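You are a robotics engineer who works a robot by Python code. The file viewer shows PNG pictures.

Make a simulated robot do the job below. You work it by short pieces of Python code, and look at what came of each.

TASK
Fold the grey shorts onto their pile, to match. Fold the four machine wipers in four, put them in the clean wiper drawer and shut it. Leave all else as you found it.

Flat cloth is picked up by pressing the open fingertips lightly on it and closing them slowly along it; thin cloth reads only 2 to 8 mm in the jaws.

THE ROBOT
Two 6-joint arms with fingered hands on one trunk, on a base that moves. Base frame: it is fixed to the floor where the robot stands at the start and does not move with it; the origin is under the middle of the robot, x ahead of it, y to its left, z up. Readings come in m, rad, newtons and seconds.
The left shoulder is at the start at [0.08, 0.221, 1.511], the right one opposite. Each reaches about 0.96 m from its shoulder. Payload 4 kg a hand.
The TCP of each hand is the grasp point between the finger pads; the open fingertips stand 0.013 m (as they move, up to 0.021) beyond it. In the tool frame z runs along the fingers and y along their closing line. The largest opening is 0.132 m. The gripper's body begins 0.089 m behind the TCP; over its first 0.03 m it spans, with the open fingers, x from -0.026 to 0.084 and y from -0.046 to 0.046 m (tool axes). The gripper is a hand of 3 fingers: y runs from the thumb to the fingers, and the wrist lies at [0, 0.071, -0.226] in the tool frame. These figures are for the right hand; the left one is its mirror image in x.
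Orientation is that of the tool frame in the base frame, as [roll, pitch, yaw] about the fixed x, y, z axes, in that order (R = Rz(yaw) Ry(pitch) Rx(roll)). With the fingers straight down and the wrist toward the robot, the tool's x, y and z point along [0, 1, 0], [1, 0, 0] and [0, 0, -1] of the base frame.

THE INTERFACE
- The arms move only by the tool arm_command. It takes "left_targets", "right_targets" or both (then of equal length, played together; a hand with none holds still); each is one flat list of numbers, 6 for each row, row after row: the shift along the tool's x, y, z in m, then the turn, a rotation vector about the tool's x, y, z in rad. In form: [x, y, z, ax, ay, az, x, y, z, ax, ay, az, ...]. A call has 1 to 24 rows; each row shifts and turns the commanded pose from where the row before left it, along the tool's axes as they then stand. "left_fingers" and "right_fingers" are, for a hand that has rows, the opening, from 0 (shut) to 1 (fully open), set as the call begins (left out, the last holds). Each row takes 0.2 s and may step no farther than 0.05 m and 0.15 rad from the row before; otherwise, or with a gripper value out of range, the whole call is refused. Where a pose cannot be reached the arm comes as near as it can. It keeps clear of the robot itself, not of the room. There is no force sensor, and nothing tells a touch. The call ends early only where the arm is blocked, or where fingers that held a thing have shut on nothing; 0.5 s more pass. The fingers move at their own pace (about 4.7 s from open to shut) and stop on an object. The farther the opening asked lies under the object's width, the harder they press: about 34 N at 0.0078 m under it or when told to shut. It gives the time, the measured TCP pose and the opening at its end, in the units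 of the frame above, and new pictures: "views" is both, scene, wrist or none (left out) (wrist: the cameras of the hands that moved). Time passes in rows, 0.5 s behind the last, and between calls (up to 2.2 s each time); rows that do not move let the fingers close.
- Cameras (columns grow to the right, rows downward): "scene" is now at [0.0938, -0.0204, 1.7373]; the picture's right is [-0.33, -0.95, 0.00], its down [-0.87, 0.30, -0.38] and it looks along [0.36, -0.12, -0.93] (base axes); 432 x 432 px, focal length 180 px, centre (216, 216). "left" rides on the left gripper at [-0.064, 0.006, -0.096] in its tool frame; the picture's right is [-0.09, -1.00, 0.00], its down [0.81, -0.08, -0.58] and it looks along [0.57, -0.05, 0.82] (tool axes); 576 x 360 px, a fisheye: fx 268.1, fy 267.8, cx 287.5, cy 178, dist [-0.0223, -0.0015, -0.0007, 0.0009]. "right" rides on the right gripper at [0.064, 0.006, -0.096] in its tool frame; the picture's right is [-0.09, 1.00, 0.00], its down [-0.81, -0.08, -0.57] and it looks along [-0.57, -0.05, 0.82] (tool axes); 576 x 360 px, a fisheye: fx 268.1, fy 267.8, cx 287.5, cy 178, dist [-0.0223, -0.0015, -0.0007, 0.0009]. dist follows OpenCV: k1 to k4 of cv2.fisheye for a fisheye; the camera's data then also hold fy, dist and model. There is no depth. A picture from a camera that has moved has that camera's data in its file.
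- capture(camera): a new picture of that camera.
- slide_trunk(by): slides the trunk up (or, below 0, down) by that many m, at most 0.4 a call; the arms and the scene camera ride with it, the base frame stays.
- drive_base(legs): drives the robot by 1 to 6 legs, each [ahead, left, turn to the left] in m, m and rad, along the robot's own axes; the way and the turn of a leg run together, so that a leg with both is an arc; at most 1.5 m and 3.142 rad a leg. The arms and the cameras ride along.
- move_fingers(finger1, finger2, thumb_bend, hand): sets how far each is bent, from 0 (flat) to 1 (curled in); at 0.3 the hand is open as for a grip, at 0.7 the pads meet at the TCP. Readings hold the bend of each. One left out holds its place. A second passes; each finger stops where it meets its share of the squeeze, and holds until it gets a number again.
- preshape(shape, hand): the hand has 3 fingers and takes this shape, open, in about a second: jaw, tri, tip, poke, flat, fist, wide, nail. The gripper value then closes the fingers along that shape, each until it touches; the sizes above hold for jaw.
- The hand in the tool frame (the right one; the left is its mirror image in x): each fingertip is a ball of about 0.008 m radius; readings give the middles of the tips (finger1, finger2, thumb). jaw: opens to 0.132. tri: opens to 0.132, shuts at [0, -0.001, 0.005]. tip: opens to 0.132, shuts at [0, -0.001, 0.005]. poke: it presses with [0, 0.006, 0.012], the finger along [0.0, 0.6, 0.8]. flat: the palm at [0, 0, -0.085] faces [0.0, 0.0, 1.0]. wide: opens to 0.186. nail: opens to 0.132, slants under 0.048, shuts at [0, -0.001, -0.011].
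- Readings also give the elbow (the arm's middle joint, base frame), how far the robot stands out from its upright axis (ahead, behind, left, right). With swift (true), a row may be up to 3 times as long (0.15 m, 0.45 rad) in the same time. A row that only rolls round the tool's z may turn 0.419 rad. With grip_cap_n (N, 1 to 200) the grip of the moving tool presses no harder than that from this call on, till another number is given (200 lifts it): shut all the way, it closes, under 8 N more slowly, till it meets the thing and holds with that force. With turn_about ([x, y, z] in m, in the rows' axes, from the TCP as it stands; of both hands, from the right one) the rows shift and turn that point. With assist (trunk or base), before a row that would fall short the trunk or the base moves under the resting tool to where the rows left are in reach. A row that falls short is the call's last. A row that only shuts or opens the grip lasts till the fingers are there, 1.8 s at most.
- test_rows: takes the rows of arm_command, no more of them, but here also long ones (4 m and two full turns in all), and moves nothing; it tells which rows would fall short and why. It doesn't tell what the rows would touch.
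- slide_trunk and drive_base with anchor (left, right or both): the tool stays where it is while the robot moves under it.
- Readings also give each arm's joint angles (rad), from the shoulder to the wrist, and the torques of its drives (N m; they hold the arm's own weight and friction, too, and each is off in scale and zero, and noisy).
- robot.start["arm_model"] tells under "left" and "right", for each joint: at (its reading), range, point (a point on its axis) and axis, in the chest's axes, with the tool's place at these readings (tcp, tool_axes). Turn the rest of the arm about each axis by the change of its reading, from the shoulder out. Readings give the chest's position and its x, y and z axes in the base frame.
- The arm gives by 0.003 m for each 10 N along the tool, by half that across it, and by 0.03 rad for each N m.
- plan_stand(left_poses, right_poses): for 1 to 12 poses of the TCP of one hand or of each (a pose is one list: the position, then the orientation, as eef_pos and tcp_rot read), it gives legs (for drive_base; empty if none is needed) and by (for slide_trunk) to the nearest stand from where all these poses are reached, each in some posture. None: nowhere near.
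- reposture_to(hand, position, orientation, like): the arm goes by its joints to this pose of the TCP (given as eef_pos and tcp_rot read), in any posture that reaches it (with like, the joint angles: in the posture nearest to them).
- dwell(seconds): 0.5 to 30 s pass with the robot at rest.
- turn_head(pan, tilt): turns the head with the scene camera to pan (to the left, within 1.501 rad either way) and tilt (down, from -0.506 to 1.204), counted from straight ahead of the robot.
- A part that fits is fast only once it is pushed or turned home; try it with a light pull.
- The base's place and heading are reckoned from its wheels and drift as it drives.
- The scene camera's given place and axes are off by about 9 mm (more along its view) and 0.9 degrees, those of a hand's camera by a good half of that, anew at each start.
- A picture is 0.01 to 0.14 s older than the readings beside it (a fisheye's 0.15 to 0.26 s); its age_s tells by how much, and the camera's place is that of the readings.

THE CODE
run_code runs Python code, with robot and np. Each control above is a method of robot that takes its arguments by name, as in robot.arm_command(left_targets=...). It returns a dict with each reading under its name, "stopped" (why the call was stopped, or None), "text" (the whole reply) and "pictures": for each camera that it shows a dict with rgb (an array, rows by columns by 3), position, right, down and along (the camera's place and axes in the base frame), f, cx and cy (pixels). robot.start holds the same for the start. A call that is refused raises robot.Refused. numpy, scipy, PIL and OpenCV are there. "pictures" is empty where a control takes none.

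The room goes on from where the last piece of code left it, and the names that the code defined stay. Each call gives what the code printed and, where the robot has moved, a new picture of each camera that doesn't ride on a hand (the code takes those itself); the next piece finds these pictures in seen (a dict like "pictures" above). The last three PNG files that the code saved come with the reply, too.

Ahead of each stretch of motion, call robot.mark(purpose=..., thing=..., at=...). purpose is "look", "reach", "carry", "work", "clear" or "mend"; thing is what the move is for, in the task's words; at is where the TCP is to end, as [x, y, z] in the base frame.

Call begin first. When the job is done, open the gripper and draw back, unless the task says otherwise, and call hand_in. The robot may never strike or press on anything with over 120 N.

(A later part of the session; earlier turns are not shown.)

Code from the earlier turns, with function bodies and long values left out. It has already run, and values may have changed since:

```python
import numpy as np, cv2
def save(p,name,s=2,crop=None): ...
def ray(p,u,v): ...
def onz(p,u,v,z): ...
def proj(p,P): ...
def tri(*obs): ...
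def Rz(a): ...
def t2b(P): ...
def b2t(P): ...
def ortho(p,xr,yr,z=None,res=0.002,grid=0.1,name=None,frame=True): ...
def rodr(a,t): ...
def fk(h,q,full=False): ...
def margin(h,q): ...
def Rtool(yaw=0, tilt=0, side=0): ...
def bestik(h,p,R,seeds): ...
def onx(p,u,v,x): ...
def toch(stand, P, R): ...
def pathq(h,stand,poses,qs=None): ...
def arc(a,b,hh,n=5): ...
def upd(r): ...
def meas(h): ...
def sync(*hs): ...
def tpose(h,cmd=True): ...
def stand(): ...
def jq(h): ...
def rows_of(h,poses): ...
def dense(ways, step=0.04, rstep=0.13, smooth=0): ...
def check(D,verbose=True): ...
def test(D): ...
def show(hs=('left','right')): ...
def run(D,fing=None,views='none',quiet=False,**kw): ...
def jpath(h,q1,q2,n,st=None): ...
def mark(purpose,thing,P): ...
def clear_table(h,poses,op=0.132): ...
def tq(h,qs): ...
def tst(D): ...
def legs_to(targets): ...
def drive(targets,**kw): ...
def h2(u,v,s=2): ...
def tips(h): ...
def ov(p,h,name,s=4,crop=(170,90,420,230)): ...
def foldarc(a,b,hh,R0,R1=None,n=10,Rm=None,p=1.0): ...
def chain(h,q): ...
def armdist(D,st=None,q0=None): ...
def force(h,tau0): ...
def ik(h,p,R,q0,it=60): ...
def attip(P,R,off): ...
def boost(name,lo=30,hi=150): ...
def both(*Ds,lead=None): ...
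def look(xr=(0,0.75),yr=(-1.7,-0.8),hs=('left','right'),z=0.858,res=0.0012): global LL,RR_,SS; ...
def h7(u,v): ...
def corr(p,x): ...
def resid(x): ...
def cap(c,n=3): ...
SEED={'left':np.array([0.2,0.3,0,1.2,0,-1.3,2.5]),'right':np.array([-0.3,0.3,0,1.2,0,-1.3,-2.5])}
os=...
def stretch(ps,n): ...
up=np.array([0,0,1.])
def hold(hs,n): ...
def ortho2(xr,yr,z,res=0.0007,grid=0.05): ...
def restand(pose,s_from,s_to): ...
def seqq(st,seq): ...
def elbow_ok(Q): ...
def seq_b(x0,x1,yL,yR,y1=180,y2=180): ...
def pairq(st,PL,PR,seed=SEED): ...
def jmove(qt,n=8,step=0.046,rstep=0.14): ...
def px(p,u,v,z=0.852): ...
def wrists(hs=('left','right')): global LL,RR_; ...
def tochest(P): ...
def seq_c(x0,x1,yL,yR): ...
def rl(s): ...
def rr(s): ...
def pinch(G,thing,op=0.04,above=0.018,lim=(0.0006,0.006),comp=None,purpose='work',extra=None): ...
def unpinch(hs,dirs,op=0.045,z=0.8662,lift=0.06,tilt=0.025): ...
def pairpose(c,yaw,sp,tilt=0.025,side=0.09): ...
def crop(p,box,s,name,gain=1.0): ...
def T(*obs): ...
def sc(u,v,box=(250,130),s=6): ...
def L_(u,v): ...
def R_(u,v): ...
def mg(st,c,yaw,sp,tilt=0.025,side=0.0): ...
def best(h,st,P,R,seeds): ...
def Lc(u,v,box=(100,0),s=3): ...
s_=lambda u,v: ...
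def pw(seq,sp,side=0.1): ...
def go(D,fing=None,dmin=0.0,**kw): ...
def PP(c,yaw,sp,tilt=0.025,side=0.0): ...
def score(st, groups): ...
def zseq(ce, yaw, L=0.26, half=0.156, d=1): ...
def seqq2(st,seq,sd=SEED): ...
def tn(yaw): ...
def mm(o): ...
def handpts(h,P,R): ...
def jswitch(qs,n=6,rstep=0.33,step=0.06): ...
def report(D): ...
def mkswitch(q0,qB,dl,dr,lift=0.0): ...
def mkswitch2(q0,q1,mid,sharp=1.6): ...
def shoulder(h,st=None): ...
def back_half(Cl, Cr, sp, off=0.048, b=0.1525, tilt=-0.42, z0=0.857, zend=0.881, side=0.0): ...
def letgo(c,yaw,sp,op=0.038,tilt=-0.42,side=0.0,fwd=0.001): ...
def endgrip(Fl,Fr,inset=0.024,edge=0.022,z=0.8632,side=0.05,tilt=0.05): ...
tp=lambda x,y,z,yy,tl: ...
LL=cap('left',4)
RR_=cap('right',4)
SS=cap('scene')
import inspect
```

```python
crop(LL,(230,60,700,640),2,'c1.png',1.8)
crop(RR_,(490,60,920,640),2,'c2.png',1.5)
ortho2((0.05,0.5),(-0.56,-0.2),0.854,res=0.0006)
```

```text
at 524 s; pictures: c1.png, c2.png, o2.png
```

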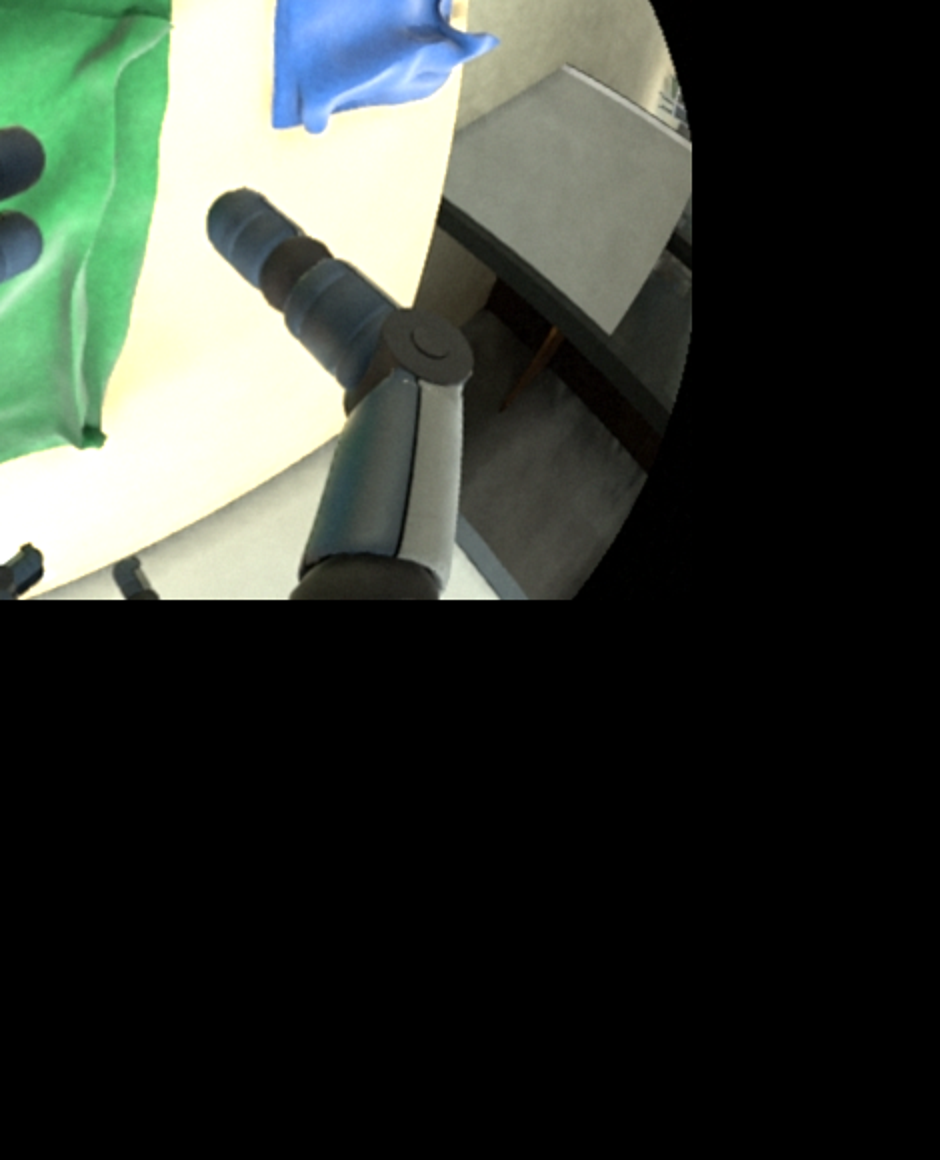

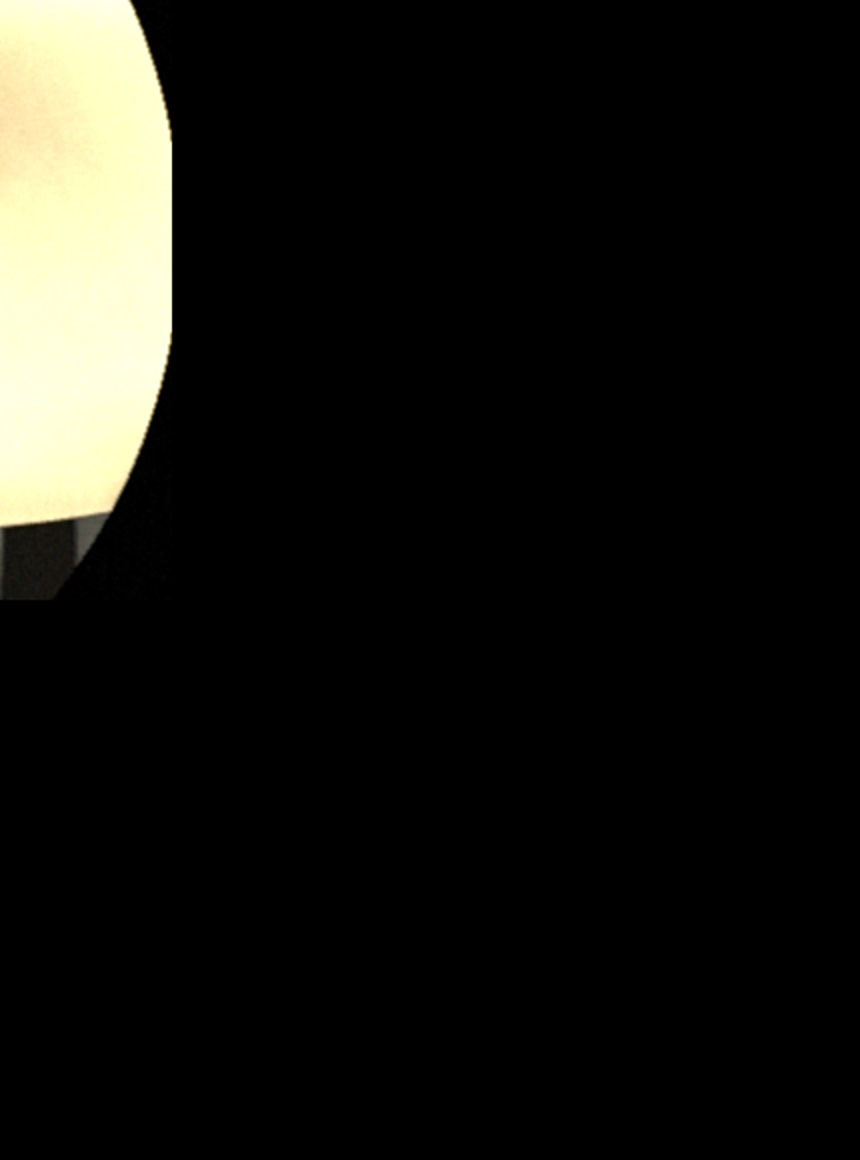

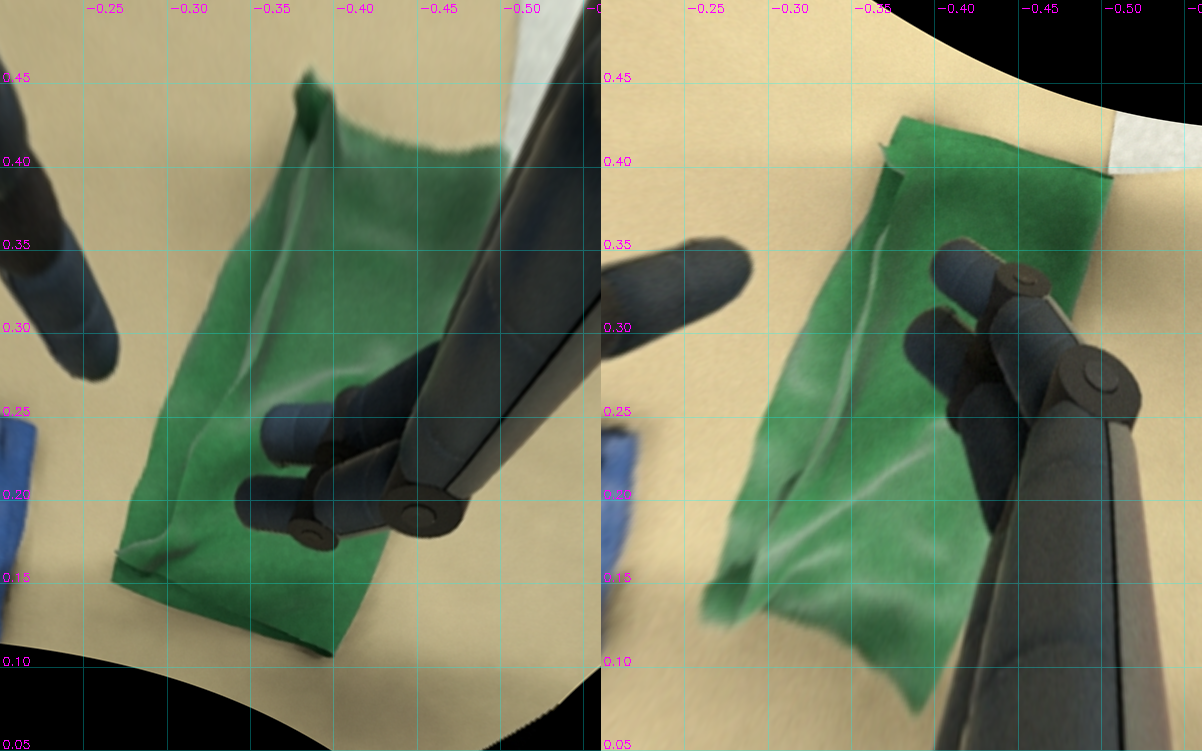

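```python
Fl=np.array([0.4303,-0.3814,0.854]);Fr=np.array([0.3932,-0.5073,0.854])
G,yaw,sp=endgrip(Fl.copy(),Fr.copy(),inset=0.023,edge=0.033,z=0.8628,side=0.04,tilt=0.025)
print(yaw,sp,G['left'][0],G['right'][0])
c0=(G['left'][0]+G['right'][0])/2
seq=[(G['left'],G['right']),PP(c0+[-0.05,0.02,0.15],yaw,sp,-0.3,0.04),PP([0.33,-0.41,1.17],yaw,sp,-0.6,0.04),PP([0.33,-0.41,1.13],yaw,sp,-0.55,0.04),PP([0.14,-0.36,0.99],yaw,sp,-0.38,0.04),PP([0.24,-0.39,0.885],yaw,sp,-0.42,0.04)]
for st in [stand(),(-0.295,-0.66,0.3,1.365),(-0.295,-0.66,0.2,1.365),(-0.295,-0.62,0.2,1.365),(-0.295,-0.66,0.1,1.365)]:
    print(np.round(st,2),seqq2(st,seq))
```

```text
163.5808978251729 0.08525250473800491 [ 0.3921 -0.3941  0.8628] [ 0.368  -0.4759  0.8628]
[-0.31 -0.67  0.44  1.37] [(0.35, 0.38, 0.09), (0.29, 1.5, 0.09), (0.21, 1.78, 0.09), (0.25, 1.73, 0.09), (0.19, 1.76, 0.09), (0.51, 1.52, 0.09)]
[-0.3  -0.66  0.3   1.36] [(0.31, 0.91, 0.09), (0.26, 1.56, 0.09), (0.17, 1.7, 0.09), (0.21, 1.68, 0.09), (0.22, 1.68, 0.08), (0.53, 1.44, 0.09)]
[-0.3  -0.66  0.2   1.36] [(0.29, 0.92, 0.09), (0.26, 1.46, 0.09), (0.16, 1.61, 0.09), (0.2, 1.59, 0.09), (0.25, 1.61, 0.08), (0.56, 1.35, 0.09)]
[-0.3  -0.62  0.2   1.36] [(0.22, 1.08, 0.09), (0.19, 1.59, 0.09), (0.11, 1.75, 0.09), (0.14, 1.72, 0.09), (0.23, 1.76, 0.09), (0.5, 1.49, 0.09)]
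[-0.3  -0.66  0.1   1.36] [(0.29, 0.72, 0.09), (0.26, 1.36, 0.09), (0.15, 1.52, 0.09), (0.19, 1.49, 0.09), (0.24, 1.54, 0.08), (0.6, 1.25, 0.08)]
at 524 s; pictures: none, as the robot has not moved
```

```python
mark('reach','green wiper',G['left'][0])
r=drive([(-0.297,-0.66,0.28)])
print(tpose('left')[0],tpose('right')[0])
HL,HR=PP(c0+[-0.01,0.003,0.09],yaw,sp+0.06,0.0,0.04)
q0={h:jq(h) for h in ('left','right')};q1=pairq(stand(),HL,HR,SEED)[2]
for mid in [{'left':[0.28,-0.33,1.0],'right':[0.36,-0.62,1.0]},{'left':[0.30,-0.32,1.0],'right':[0.35,-0.60,1.0]}]:
    D=jswitch(mkswitch2(q0,q1,mid),n=1,step=0.06,rstep=0.32);report(D);check(D)
```

```text
stopped None stand [-0.3   -0.663  0.277  1.365]
[ 0.2118 -0.4219  0.9647] [ 0.4193 -0.5423  0.965 ]
rows 20 lowest 0.940 hand gap 0.099 armdist 0.145
left 20 rows, min margin 0.289 at 19, max dq 0.36 end q [-0.12  0.73  0.    1.15  0.32 -1.25  2.71]
right 20 rows, min margin 0.487 at 19, max dq 0.29 end q [-0.41  0.6   0.    1.38 -0.54 -1.52 -2.25]
rows 19 lowest 0.940 hand gap 0.081 armdist 0.145
left 19 rows, min margin 0.289 at 18, max dq 0.38 end q [-0.12  0.73  0.    1.15  0.32 -1.25  2.71]
right 19 rows, min margin 0.487 at 18, max dq 0.31 end q [-0.41  0.6   0.    1.38 -0.54 -1.52 -2.25]
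at 525 s; pictures: scene
```

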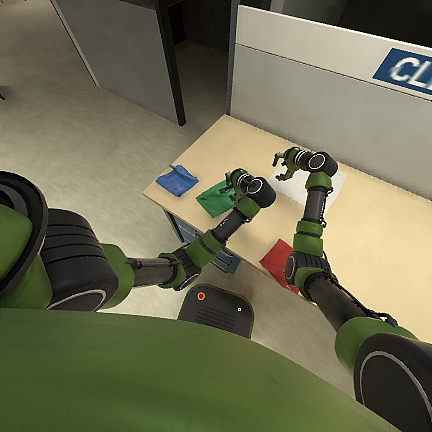

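```python
mid={'left':[0.28,-0.33,1.0],'right':[0.36,-0.62,1.0]}
D=jswitch(mkswitch2(q0,q1,mid),n=1,step=0.06,rstep=0.32)
mark('reach','green wiper',HL[0])
r=go(D,swift=True,dmin=0.12,fing={'left':0.038,'right':0.038})
print(jq('left').round(2),jq('right').round(2))
wrists();ortho2((0.22,0.52),(-0.6,-0.28),0.854,res=0.0006)
```

```text
left 20 rows, min margin 0.289 at 19, max dq 0.36 end q [-0.12  0.73  0.    1.15  0.32 -1.25  2.71]
right 20 rows, min margin 0.487 at 19, max dq 0.29 end q [-0.41  0.6   0.    1.38 -0.54 -1.52 -2.25]
every row is in reach armdist 0.145
left at [ 0.3894 -0.3613  0.953 ] err mm [-1.2  1.1  0.2] rot err 0.005 open 0.0398 bend [0.58, 0.58, 0.58]
right at [ 0.3501 -0.5012  0.9531] err mm [0.5 0.5 0.3] rot err 0.006 open 0.0388 bend [0.59, 0.58, 0.58]
[-0.13  0.71  0.    1.18  0.32 -1.27  2.72] [-0.41  0.58  0.    1.41 -0.55 -1.53 -2.26]
at 531 s; pictures: scene, l.png, r.png, o2.png
```

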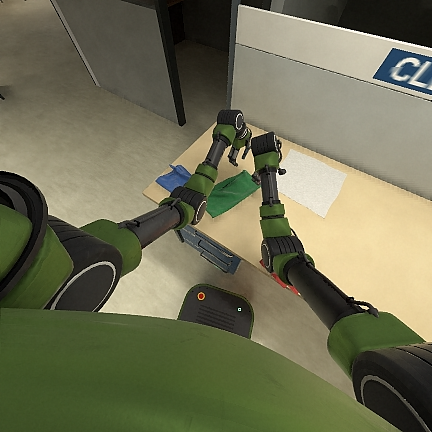

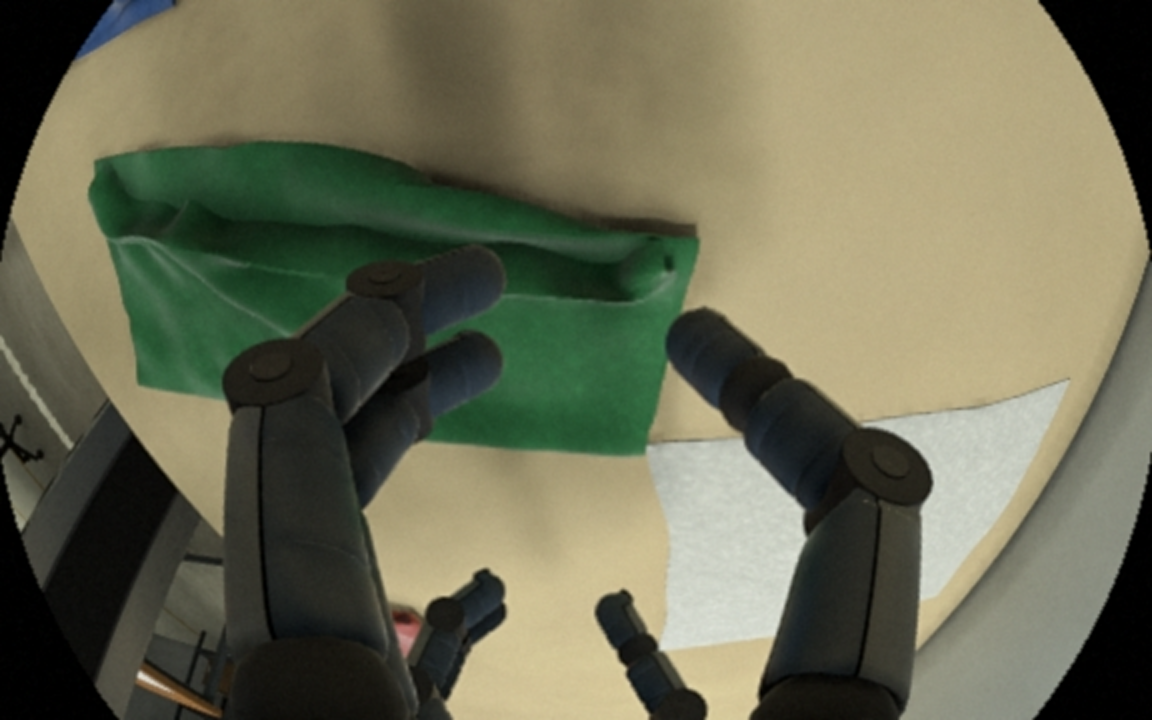

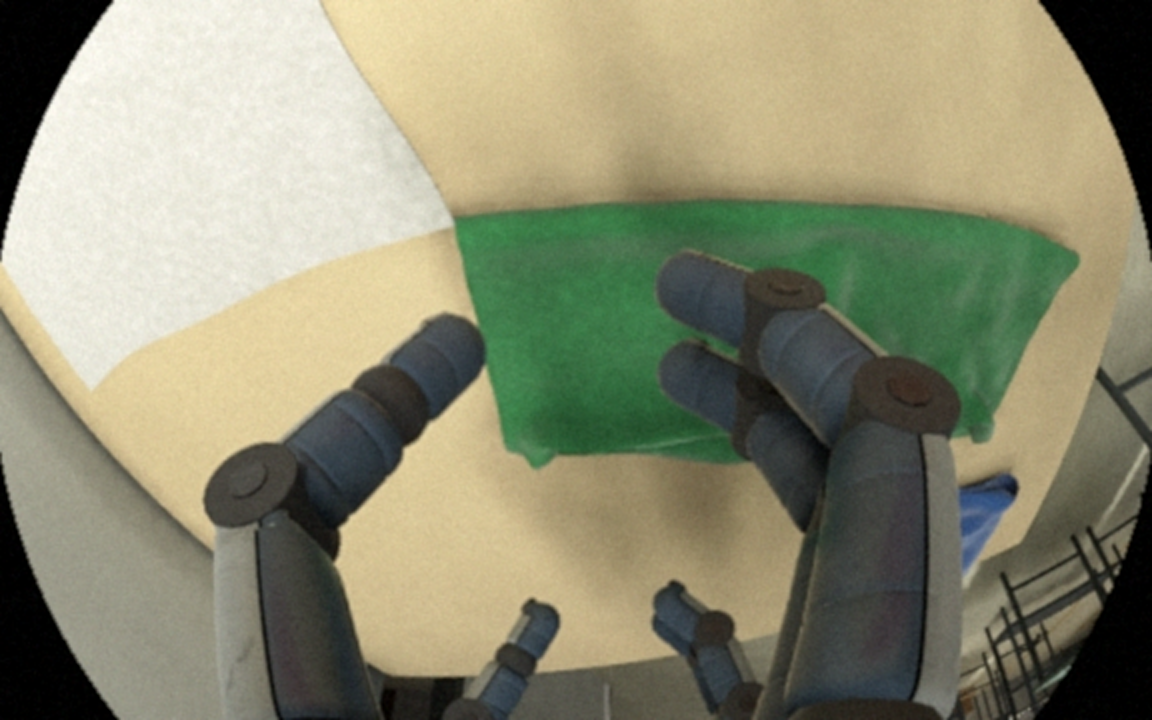

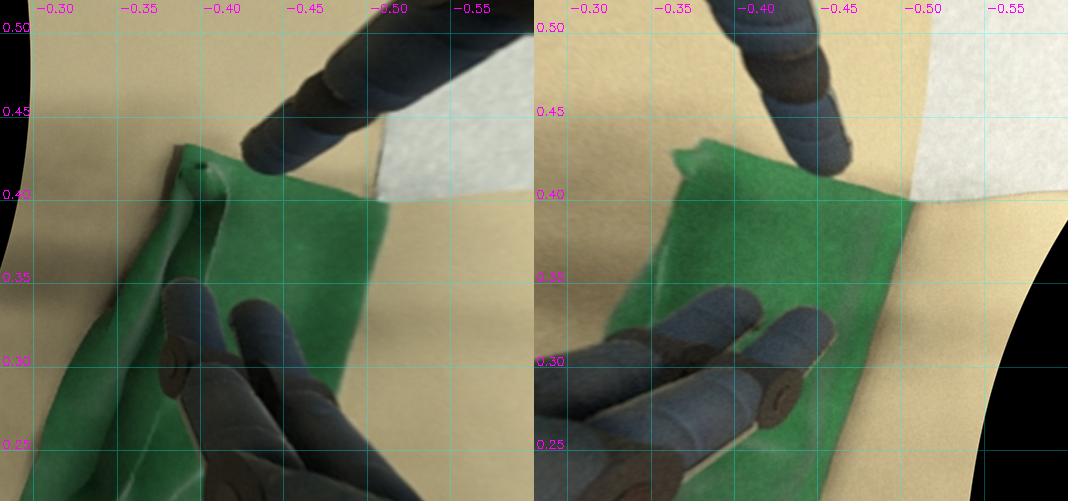

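```python
print('Fl',T(L_(698,239),R_(506,449)))
print('Fr',T(L_(646,455),R_(455,218)))
print('top corner',T(L_(668,262),R_(538,467)))
print('Nr',T(L_(138,384),R_(1078,256)))
print('Nl top',T(L_(108,238),R_(982,442)))
for u,v in [(698,239),(95,161)]:print(px(LL,u,v,0.854))
print(px(RR_,455,218,0.854))
```

```text
Fl (array([ 0.433, -0.388,  0.86 ]), array([0., 0.]))
Fr (array([ 0.398, -0.509,  0.858]), array([0.001, 0.001]))
top corner (array([ 0.417, -0.387,  0.876]), array([0.002, 0.002]))
Nr (array([ 0.107, -0.403,  0.867]), array([0.003, 0.003]))
Nl top (array([ 0.182, -0.312,  0.887]), array([0.004, 0.004]))
[ 0.4337 -0.3913  0.854 ]
[ 0.1613 -0.2747  0.854 ]
[ 0.3984 -0.5077  0.854 ]
at 531 s; pictures: none, as the robot has not moved
```

```python
Fl=np.array([0.433,-0.388,0.854]);Fr=np.array([0.398,-0.509,0.854])
G,yaw,sp=endgrip(Fl.copy(),Fr.copy(),inset=0.021,edge=0.032,z=0.8628,side=0.045,tilt=0.025)
print(yaw,sp,G['left'][0],G['right'][0])
t,n=tn(yaw)
W={'left':[(G['left'][0]-n*0.014+up*0.045,G['left'][1]),(G['left'][0]-n*0.005+up*0.02,G['left'][1])],
   'right':[(G['right'][0]-n*0.02+up*0.045,G['right'][1]),(G['right'][0]-n*0.006+up*0.02,G['right'][1])]}
D=dense(W,step=0.025);report(D)
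print(tst({h:D[h]+[G[h]] for h in D}))
mark('reach','green wiper',G['left'][0])
r=go(D,dmin=0.08)
if not r.get('bad'): ok=pinch(G,'green wiper',op=0.038,above=0.012);print(ok)
wrists()
```

```text
163.86715946951463 0.08396031120952345 [ 0.3964 -0.3993  0.8628] [ 0.3731 -0.4799  0.8628]
rows 5 lowest 0.869 hand gap 0.084 armdist 0.085
every row is in reach
left 5 rows, min margin 0.230 at 2, max dq 0.07 end q [-0.19  0.72  0.    0.96  0.3  -1.07  2.73]
right 5 rows, min margin 0.528 at 0, max dq 0.09 end q [-0.4   0.65  0.    1.09 -0.53 -1.32 -2.14]
every row is in reach armdist 0.085
left at [ 0.3951 -0.4031  0.883 ] err mm [0.1 1.  0.2] rot err 0.003 open 0.0398 bend [0.58, 0.58, 0.58]
right at [ 0.3714 -0.4854  0.8827] err mm [-0.   0.3 -0.1] rot err 0.005 open 0.0388 bend [0.59, 0.58, 0.58]
left at [ 0.3966 -0.3983  0.866 ] err mm [0.1 1.  3.2] rot err 0.005 open 0.0391 bend [0.58, 0.58, 0.58]
right at [ 0.3731 -0.4793  0.8655] err mm [-0.   0.7  2.7] rot err 0.005 open 0.0388 bend [0.59, 0.58, 0.58]
left at [ 0.3968 -0.3994  0.8662] err mm [ 0.3 -0.1  3.4] rot err 0.005 open 0.0 bend [0.69, 0.71, 0.7]
right at [ 0.3731 -0.4777  0.8662] err mm [0.  2.2 3.4] rot err 0.007 open 0.0 bend [0.71, 0.71, 0.68]
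held? {'left': True, 'right': True}
True
at 539 s; pictures: scene, l.png, r.png
```

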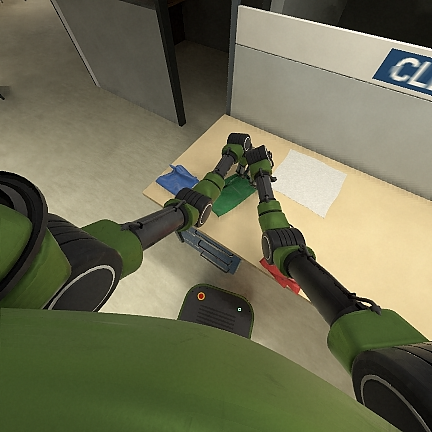

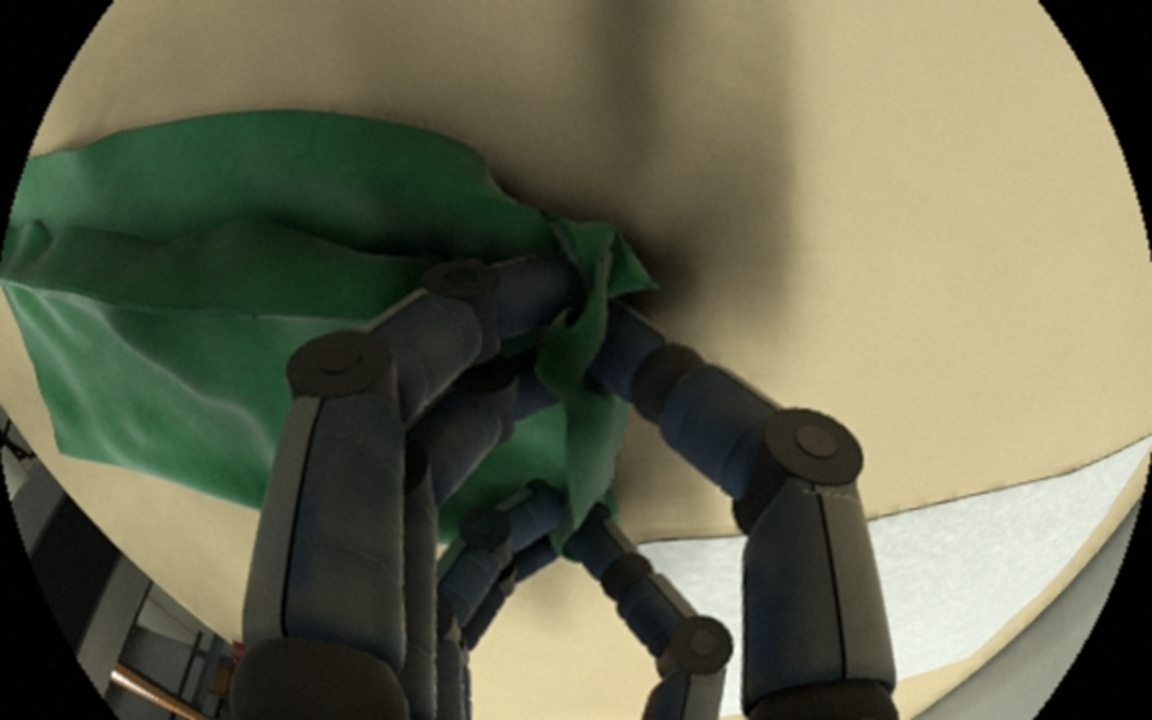

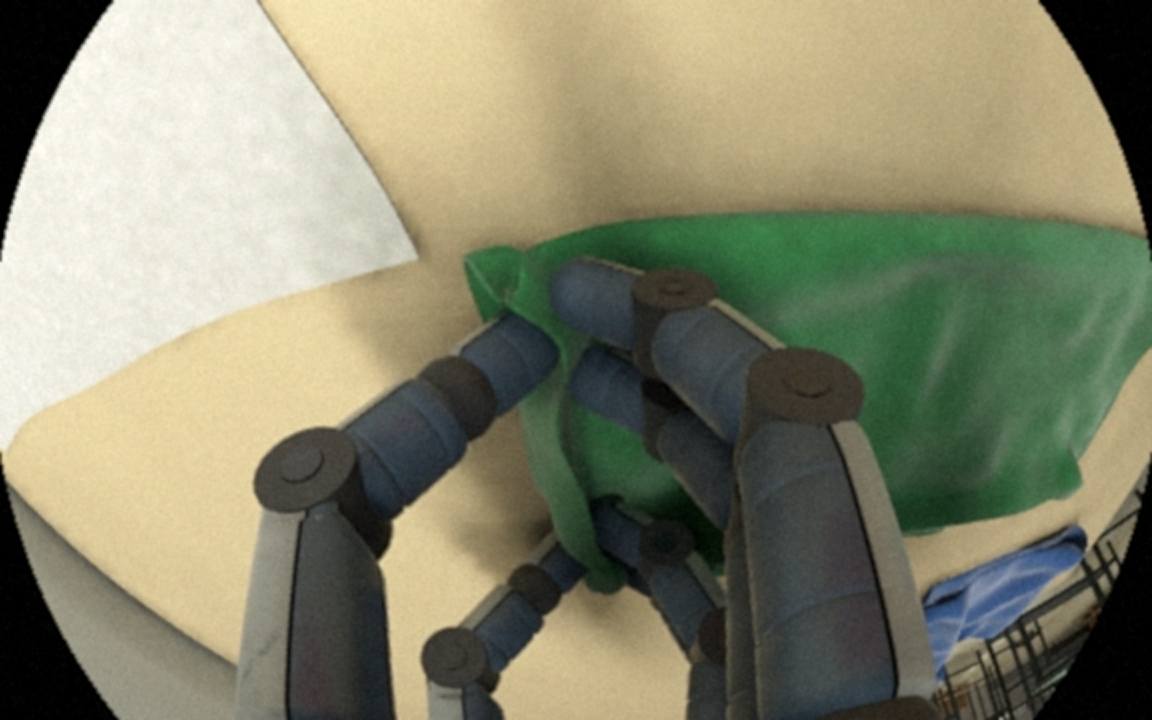

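```python
c0=(G['left'][0]+G['right'][0])/2;sp2=sp+0.002
S=[(c0+up*0.03-t*0.004,yaw,-0.05),(c0+up*0.15-t*0.04+n*0.005,yaw,-0.35),(np.array([0.335,-0.41,1.175]),yaw,-0.6)]
D=dense(pw(S,sp2,side=0.045),step=[0.015,0.04,0.04],smooth=1)
mark('work','green wiper',S[-1][0])
r=go(D,dmin=0.08)
wrists();SS=cap('scene');crop(SS,(150,100,330,280),5,'s.png',1.2)
```

```text
left 10 rows, min margin 0.170 at 9, max dq 0.19 end q [-0.02  0.57  0.    1.93  0.58 -1.3   2.83]
right 10 rows, min margin 0.479 at 8, max dq 0.13 end q [-0.69  0.7   0.    1.66 -1.13 -1.53 -2.38]
every row is in reach armdist 0.085
left at [ 0.3464 -0.3687  1.1744] err mm [-0.5  0.1 -0.6] rot err 0.008 open 0.0 bend [0.7, 0.71, 0.7]
right at [ 0.3225 -0.4481  1.1755] err mm [-0.5  3.2  0.5] rot err 0.008 open 0.0 bend [0.71, 0.71, 0.68]
at 543 s; pictures: scene, l.png, r.png, s.png
```

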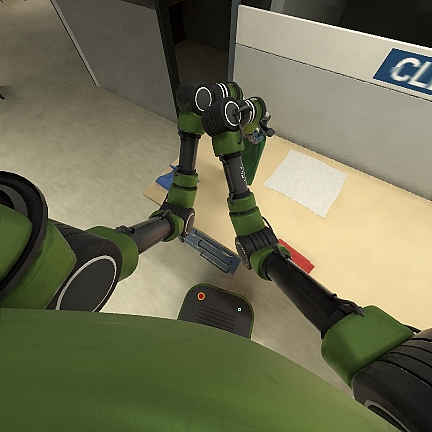

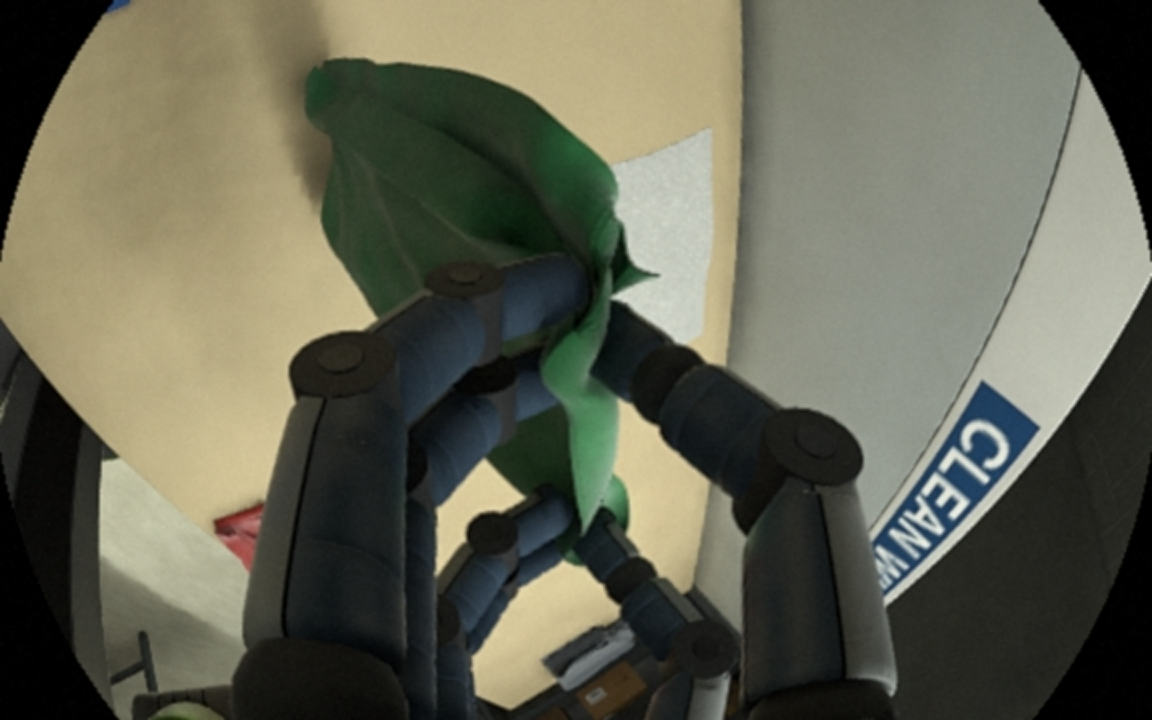

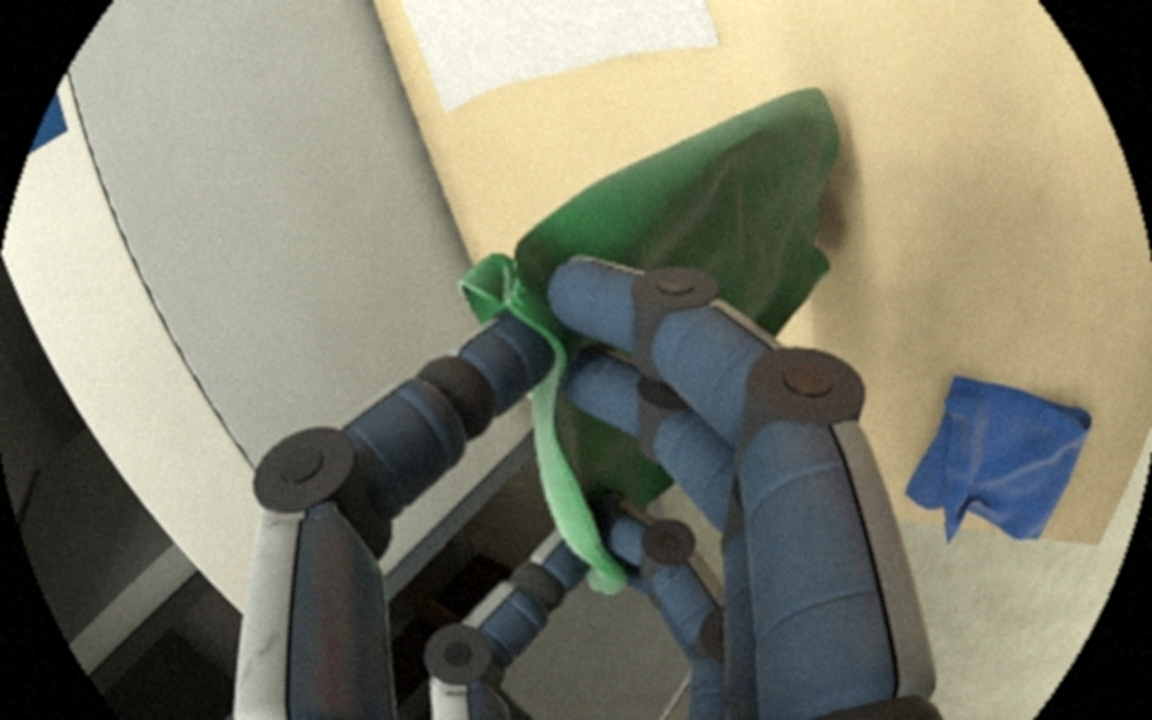

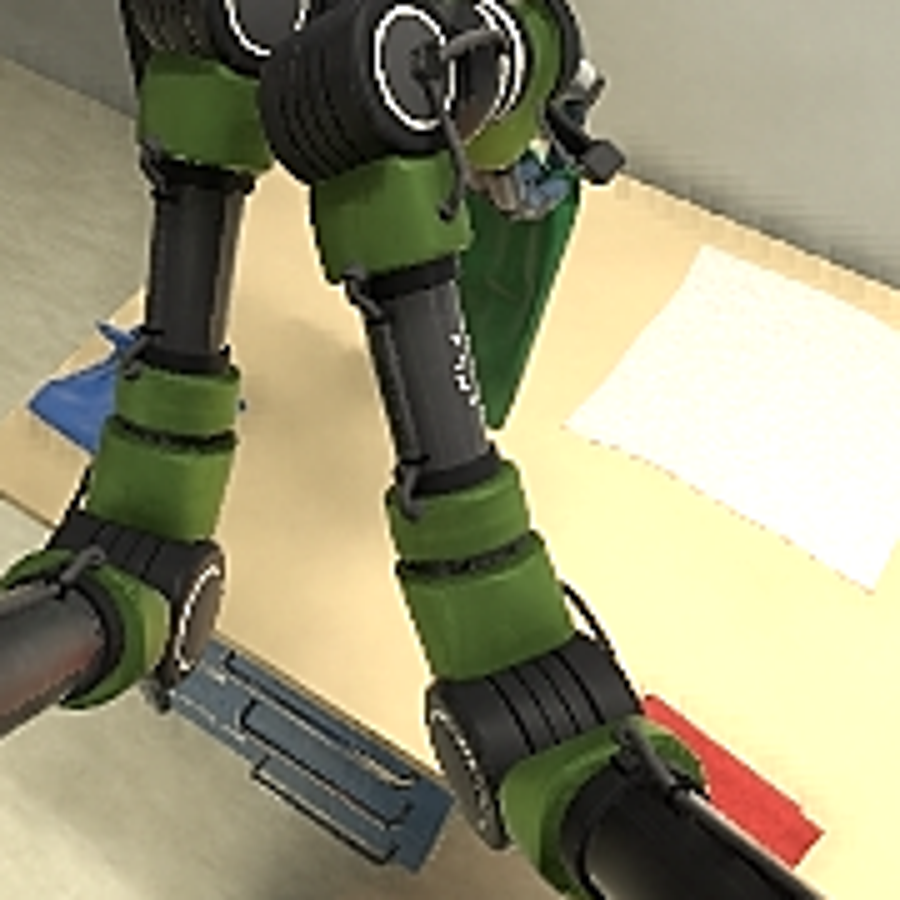

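```python
print('low right',T(L_(324,225),R_(820,90)))
print('low left',T(L_(308,95),R_(828,268)))
print('low left2',T(L_(335,60),R_(828,268)))
print('mid',T(L_(331,138),R_(817,243)))
crop(LL,(130,10,340,200),5,'c1.png',2.2);crop(RR_,(240,20,440,200),5,'c2.png',1.8)
```

```text
low right (array([ 0.32 , -0.456,  0.868]), array([0.007, 0.007]))
low left (array([ 0.334, -0.346,  0.92 ]), array([0.002, 0.002]))
low left2 (array([ 0.35 , -0.335,  0.894]), array([0.011, 0.011]))
mid (array([ 0.335, -0.373,  0.94 ]), array([0.003, 0.003]))
at 543 s; pictures: c1.png, c2.png
```

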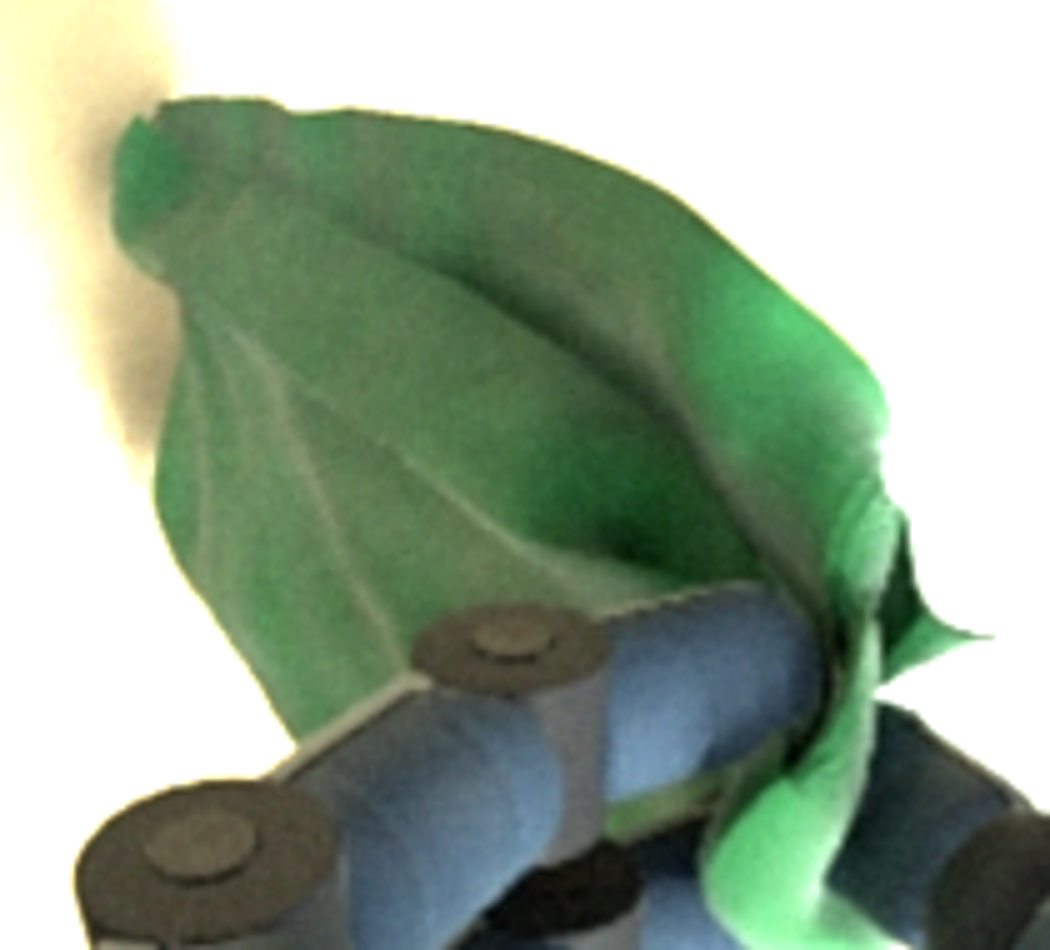

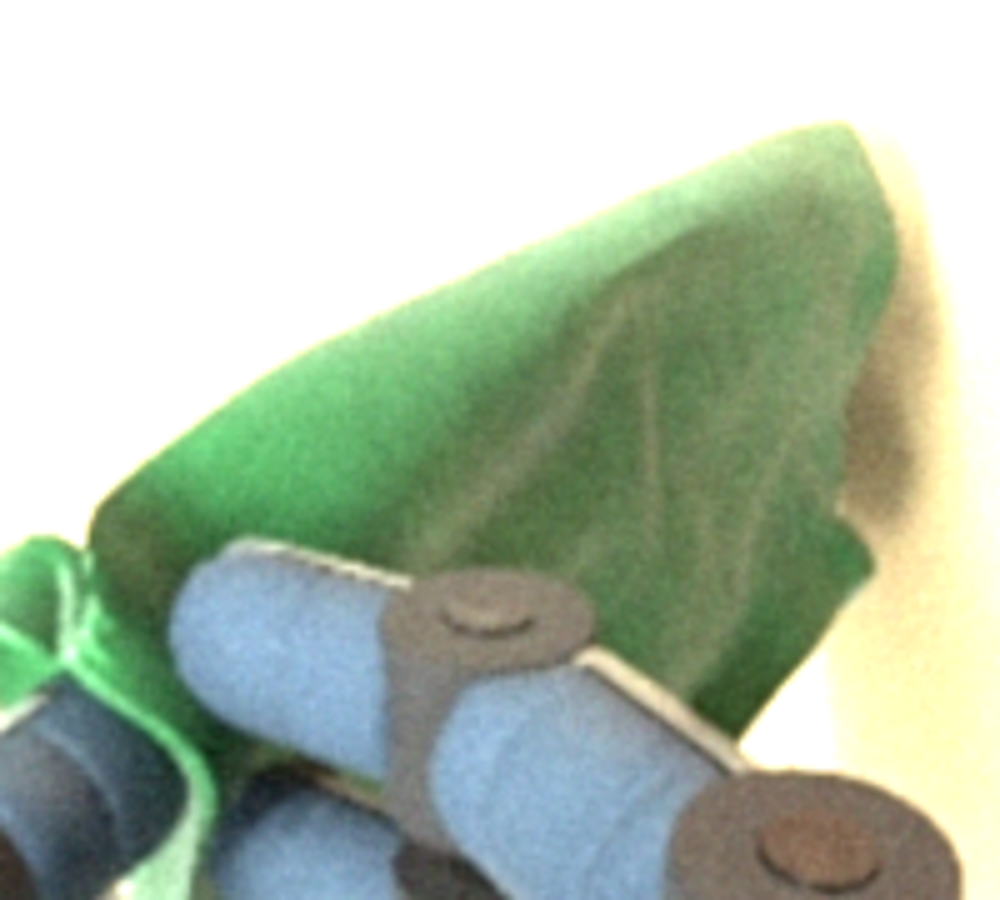

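```python
c1=np.array([0.335,-0.41,0])
S=[(c1-t*0.02+up*1.13,yaw,-0.56),(c1-t*0.09+up*1.088,yaw,-0.5),(c1-t*0.205+up*0.995,yaw,-0.38)]
D=dense(pw(S,sp2-0.002,side=0.045),step=0.025,smooth=1)
mark('work','green wiper',S[-1][0])
r=go(D,dmin=0.08)
wrists();ortho2((0.08,0.42),(-0.55,-0.22),0.854,res=0.0006)
```

```text
left 12 rows, min margin 0.189 at 0, max dq 0.05 end q [ 0.24  0.02  0.    2.23  0.73 -1.41  2.56]
right 12 rows, min margin 0.232 at 11, max dq 0.04 end q [-1.01  0.44  0.    1.64 -1.12 -1.77 -2.  ]
every row is in reach armdist 0.084
left at [ 0.1493 -0.3123  0.9948] err mm [-0.4  0.4 -0.2] rot err 0.007 open 0.0 bend [0.7, 0.71, 0.7]
right at [ 0.1261 -0.391   0.9961] err mm [-0.3  2.4  1.1] rot err 0.005 open 0.0 bend [0.71, 0.71, 0.68]
at 547 s; pictures: scene, l.png, r.png, o2.png
```

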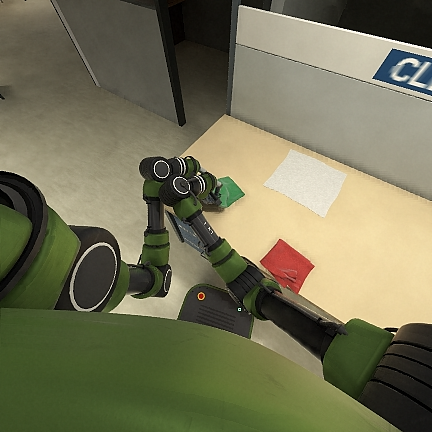

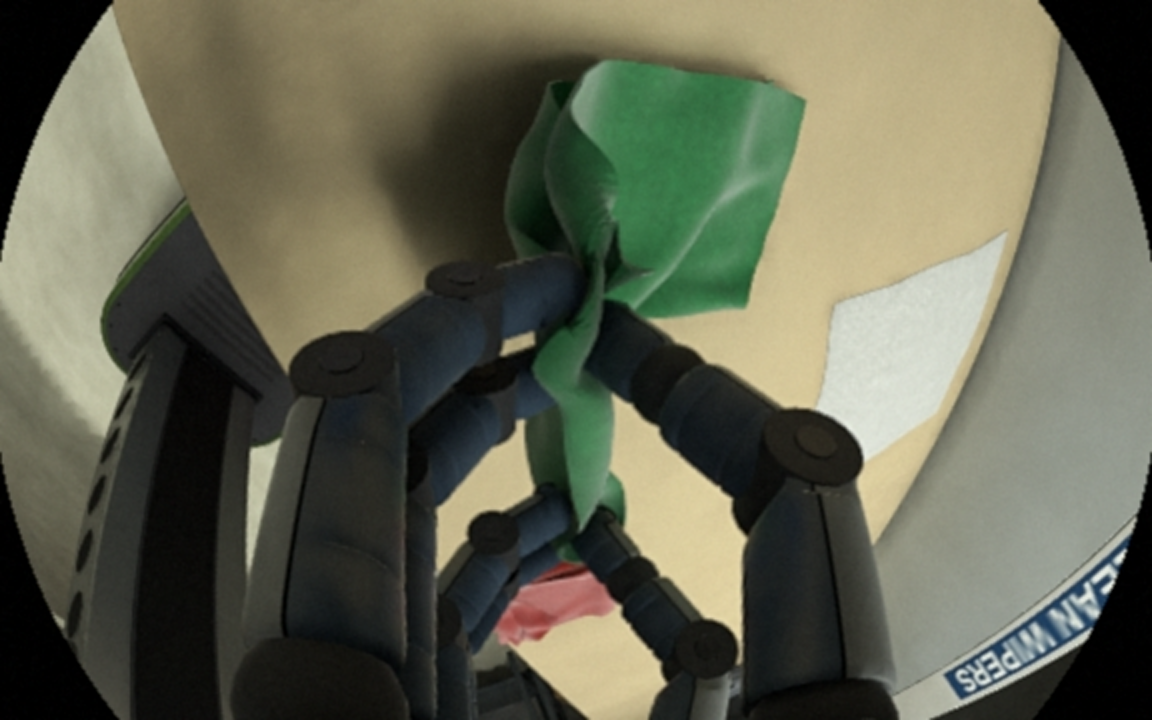

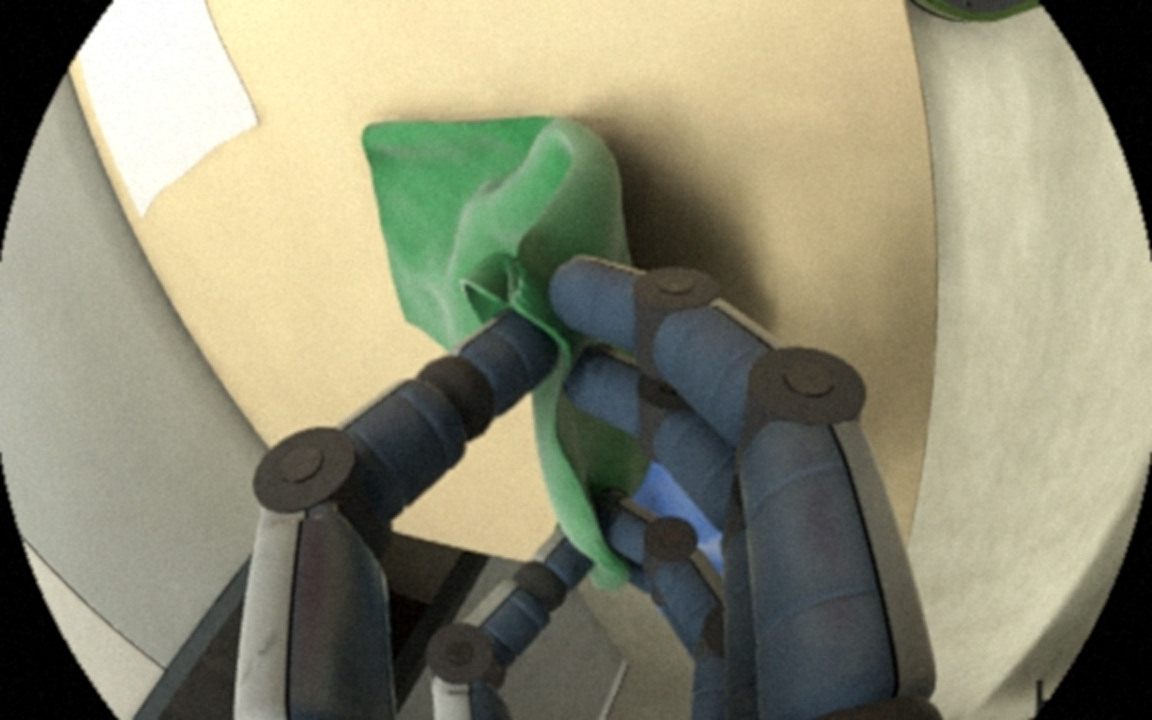

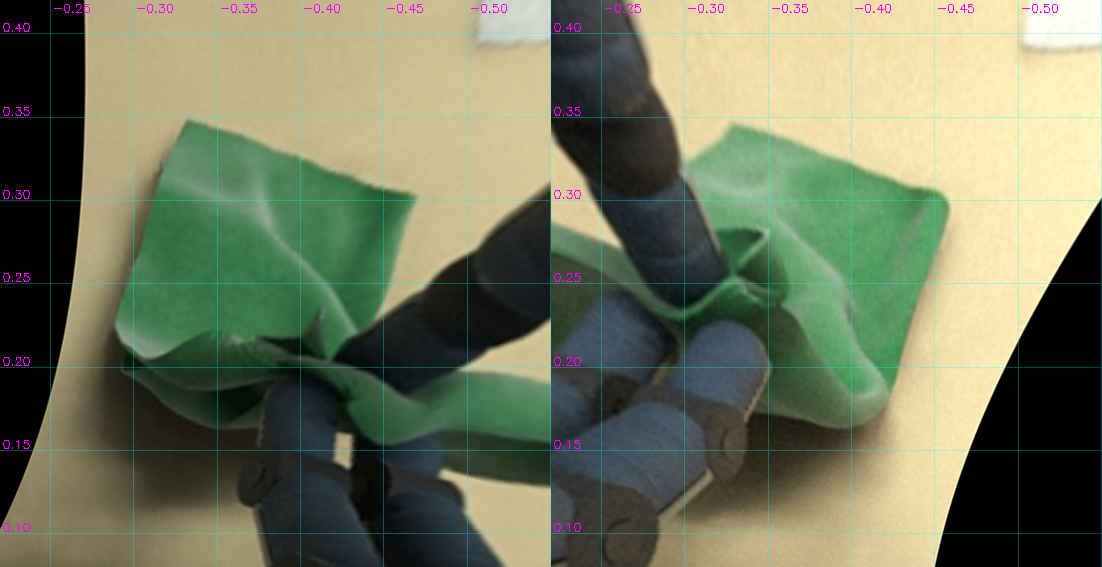

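```python
Cl=px(LL,805,100,0.856);Cr=(px(LL,748,306,0.858)+px(RR_,364,128,0.858))/2;print(Cl,Cr,T(L_(748,306),R_(364,130)))
S,tb,yb=back_half(Cl.copy(),Cr.copy(),sp,off=0.05,b=0.15,z0=0.861,zend=0.885)
print(yb,[np.round(s[0],3) for s in S])
D=dense(pw(S,sp,side=0.045),step=0.02,smooth=1)
mark('work','green wiper',S[-1][0])
r=go(D,dmin=0.08)
wrists();ortho2((0.1,0.42),(-0.55,-0.22),0.858,res=0.0006)
```

```text
[ 0.3457 -0.331   0.856 ] [ 0.2983 -0.4615  0.858 ] (array([ 0.294, -0.457,  0.863]), array([0.003, 0.003]))
160.03541318389628 [array([ 0.177, -0.344,  0.969]), array([ 0.209, -0.355,  0.947]), array([ 0.237, -0.366,  0.919]), array([ 0.264, -0.375,  0.895]), array([ 0.275, -0.379,  0.885])]
left 10 rows, min margin 0.406 at 0, max dq 0.08 end q [ 0.06  0.21  0.    1.63  0.78 -1.01  2.33]
right 10 rows, min margin 0.246 at 0, max dq 0.08 end q [-0.78  0.48  0.    1.23 -1.09 -1.45 -1.75]
every row is in reach armdist 0.081
left at [ 0.2886 -0.3397  0.8843] err mm [-0.7  0.1 -0.7] rot err 0.007 open 0.0 bend [0.7, 0.71, 0.7]
right at [ 0.2598 -0.4163  0.8858] err mm [-0.9  2.4  0.8] rot err 0.009 open 0.0 bend [0.71, 0.71, 0.68]
at 549 s; pictures: scene, l.png, r.png, o2.png
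```

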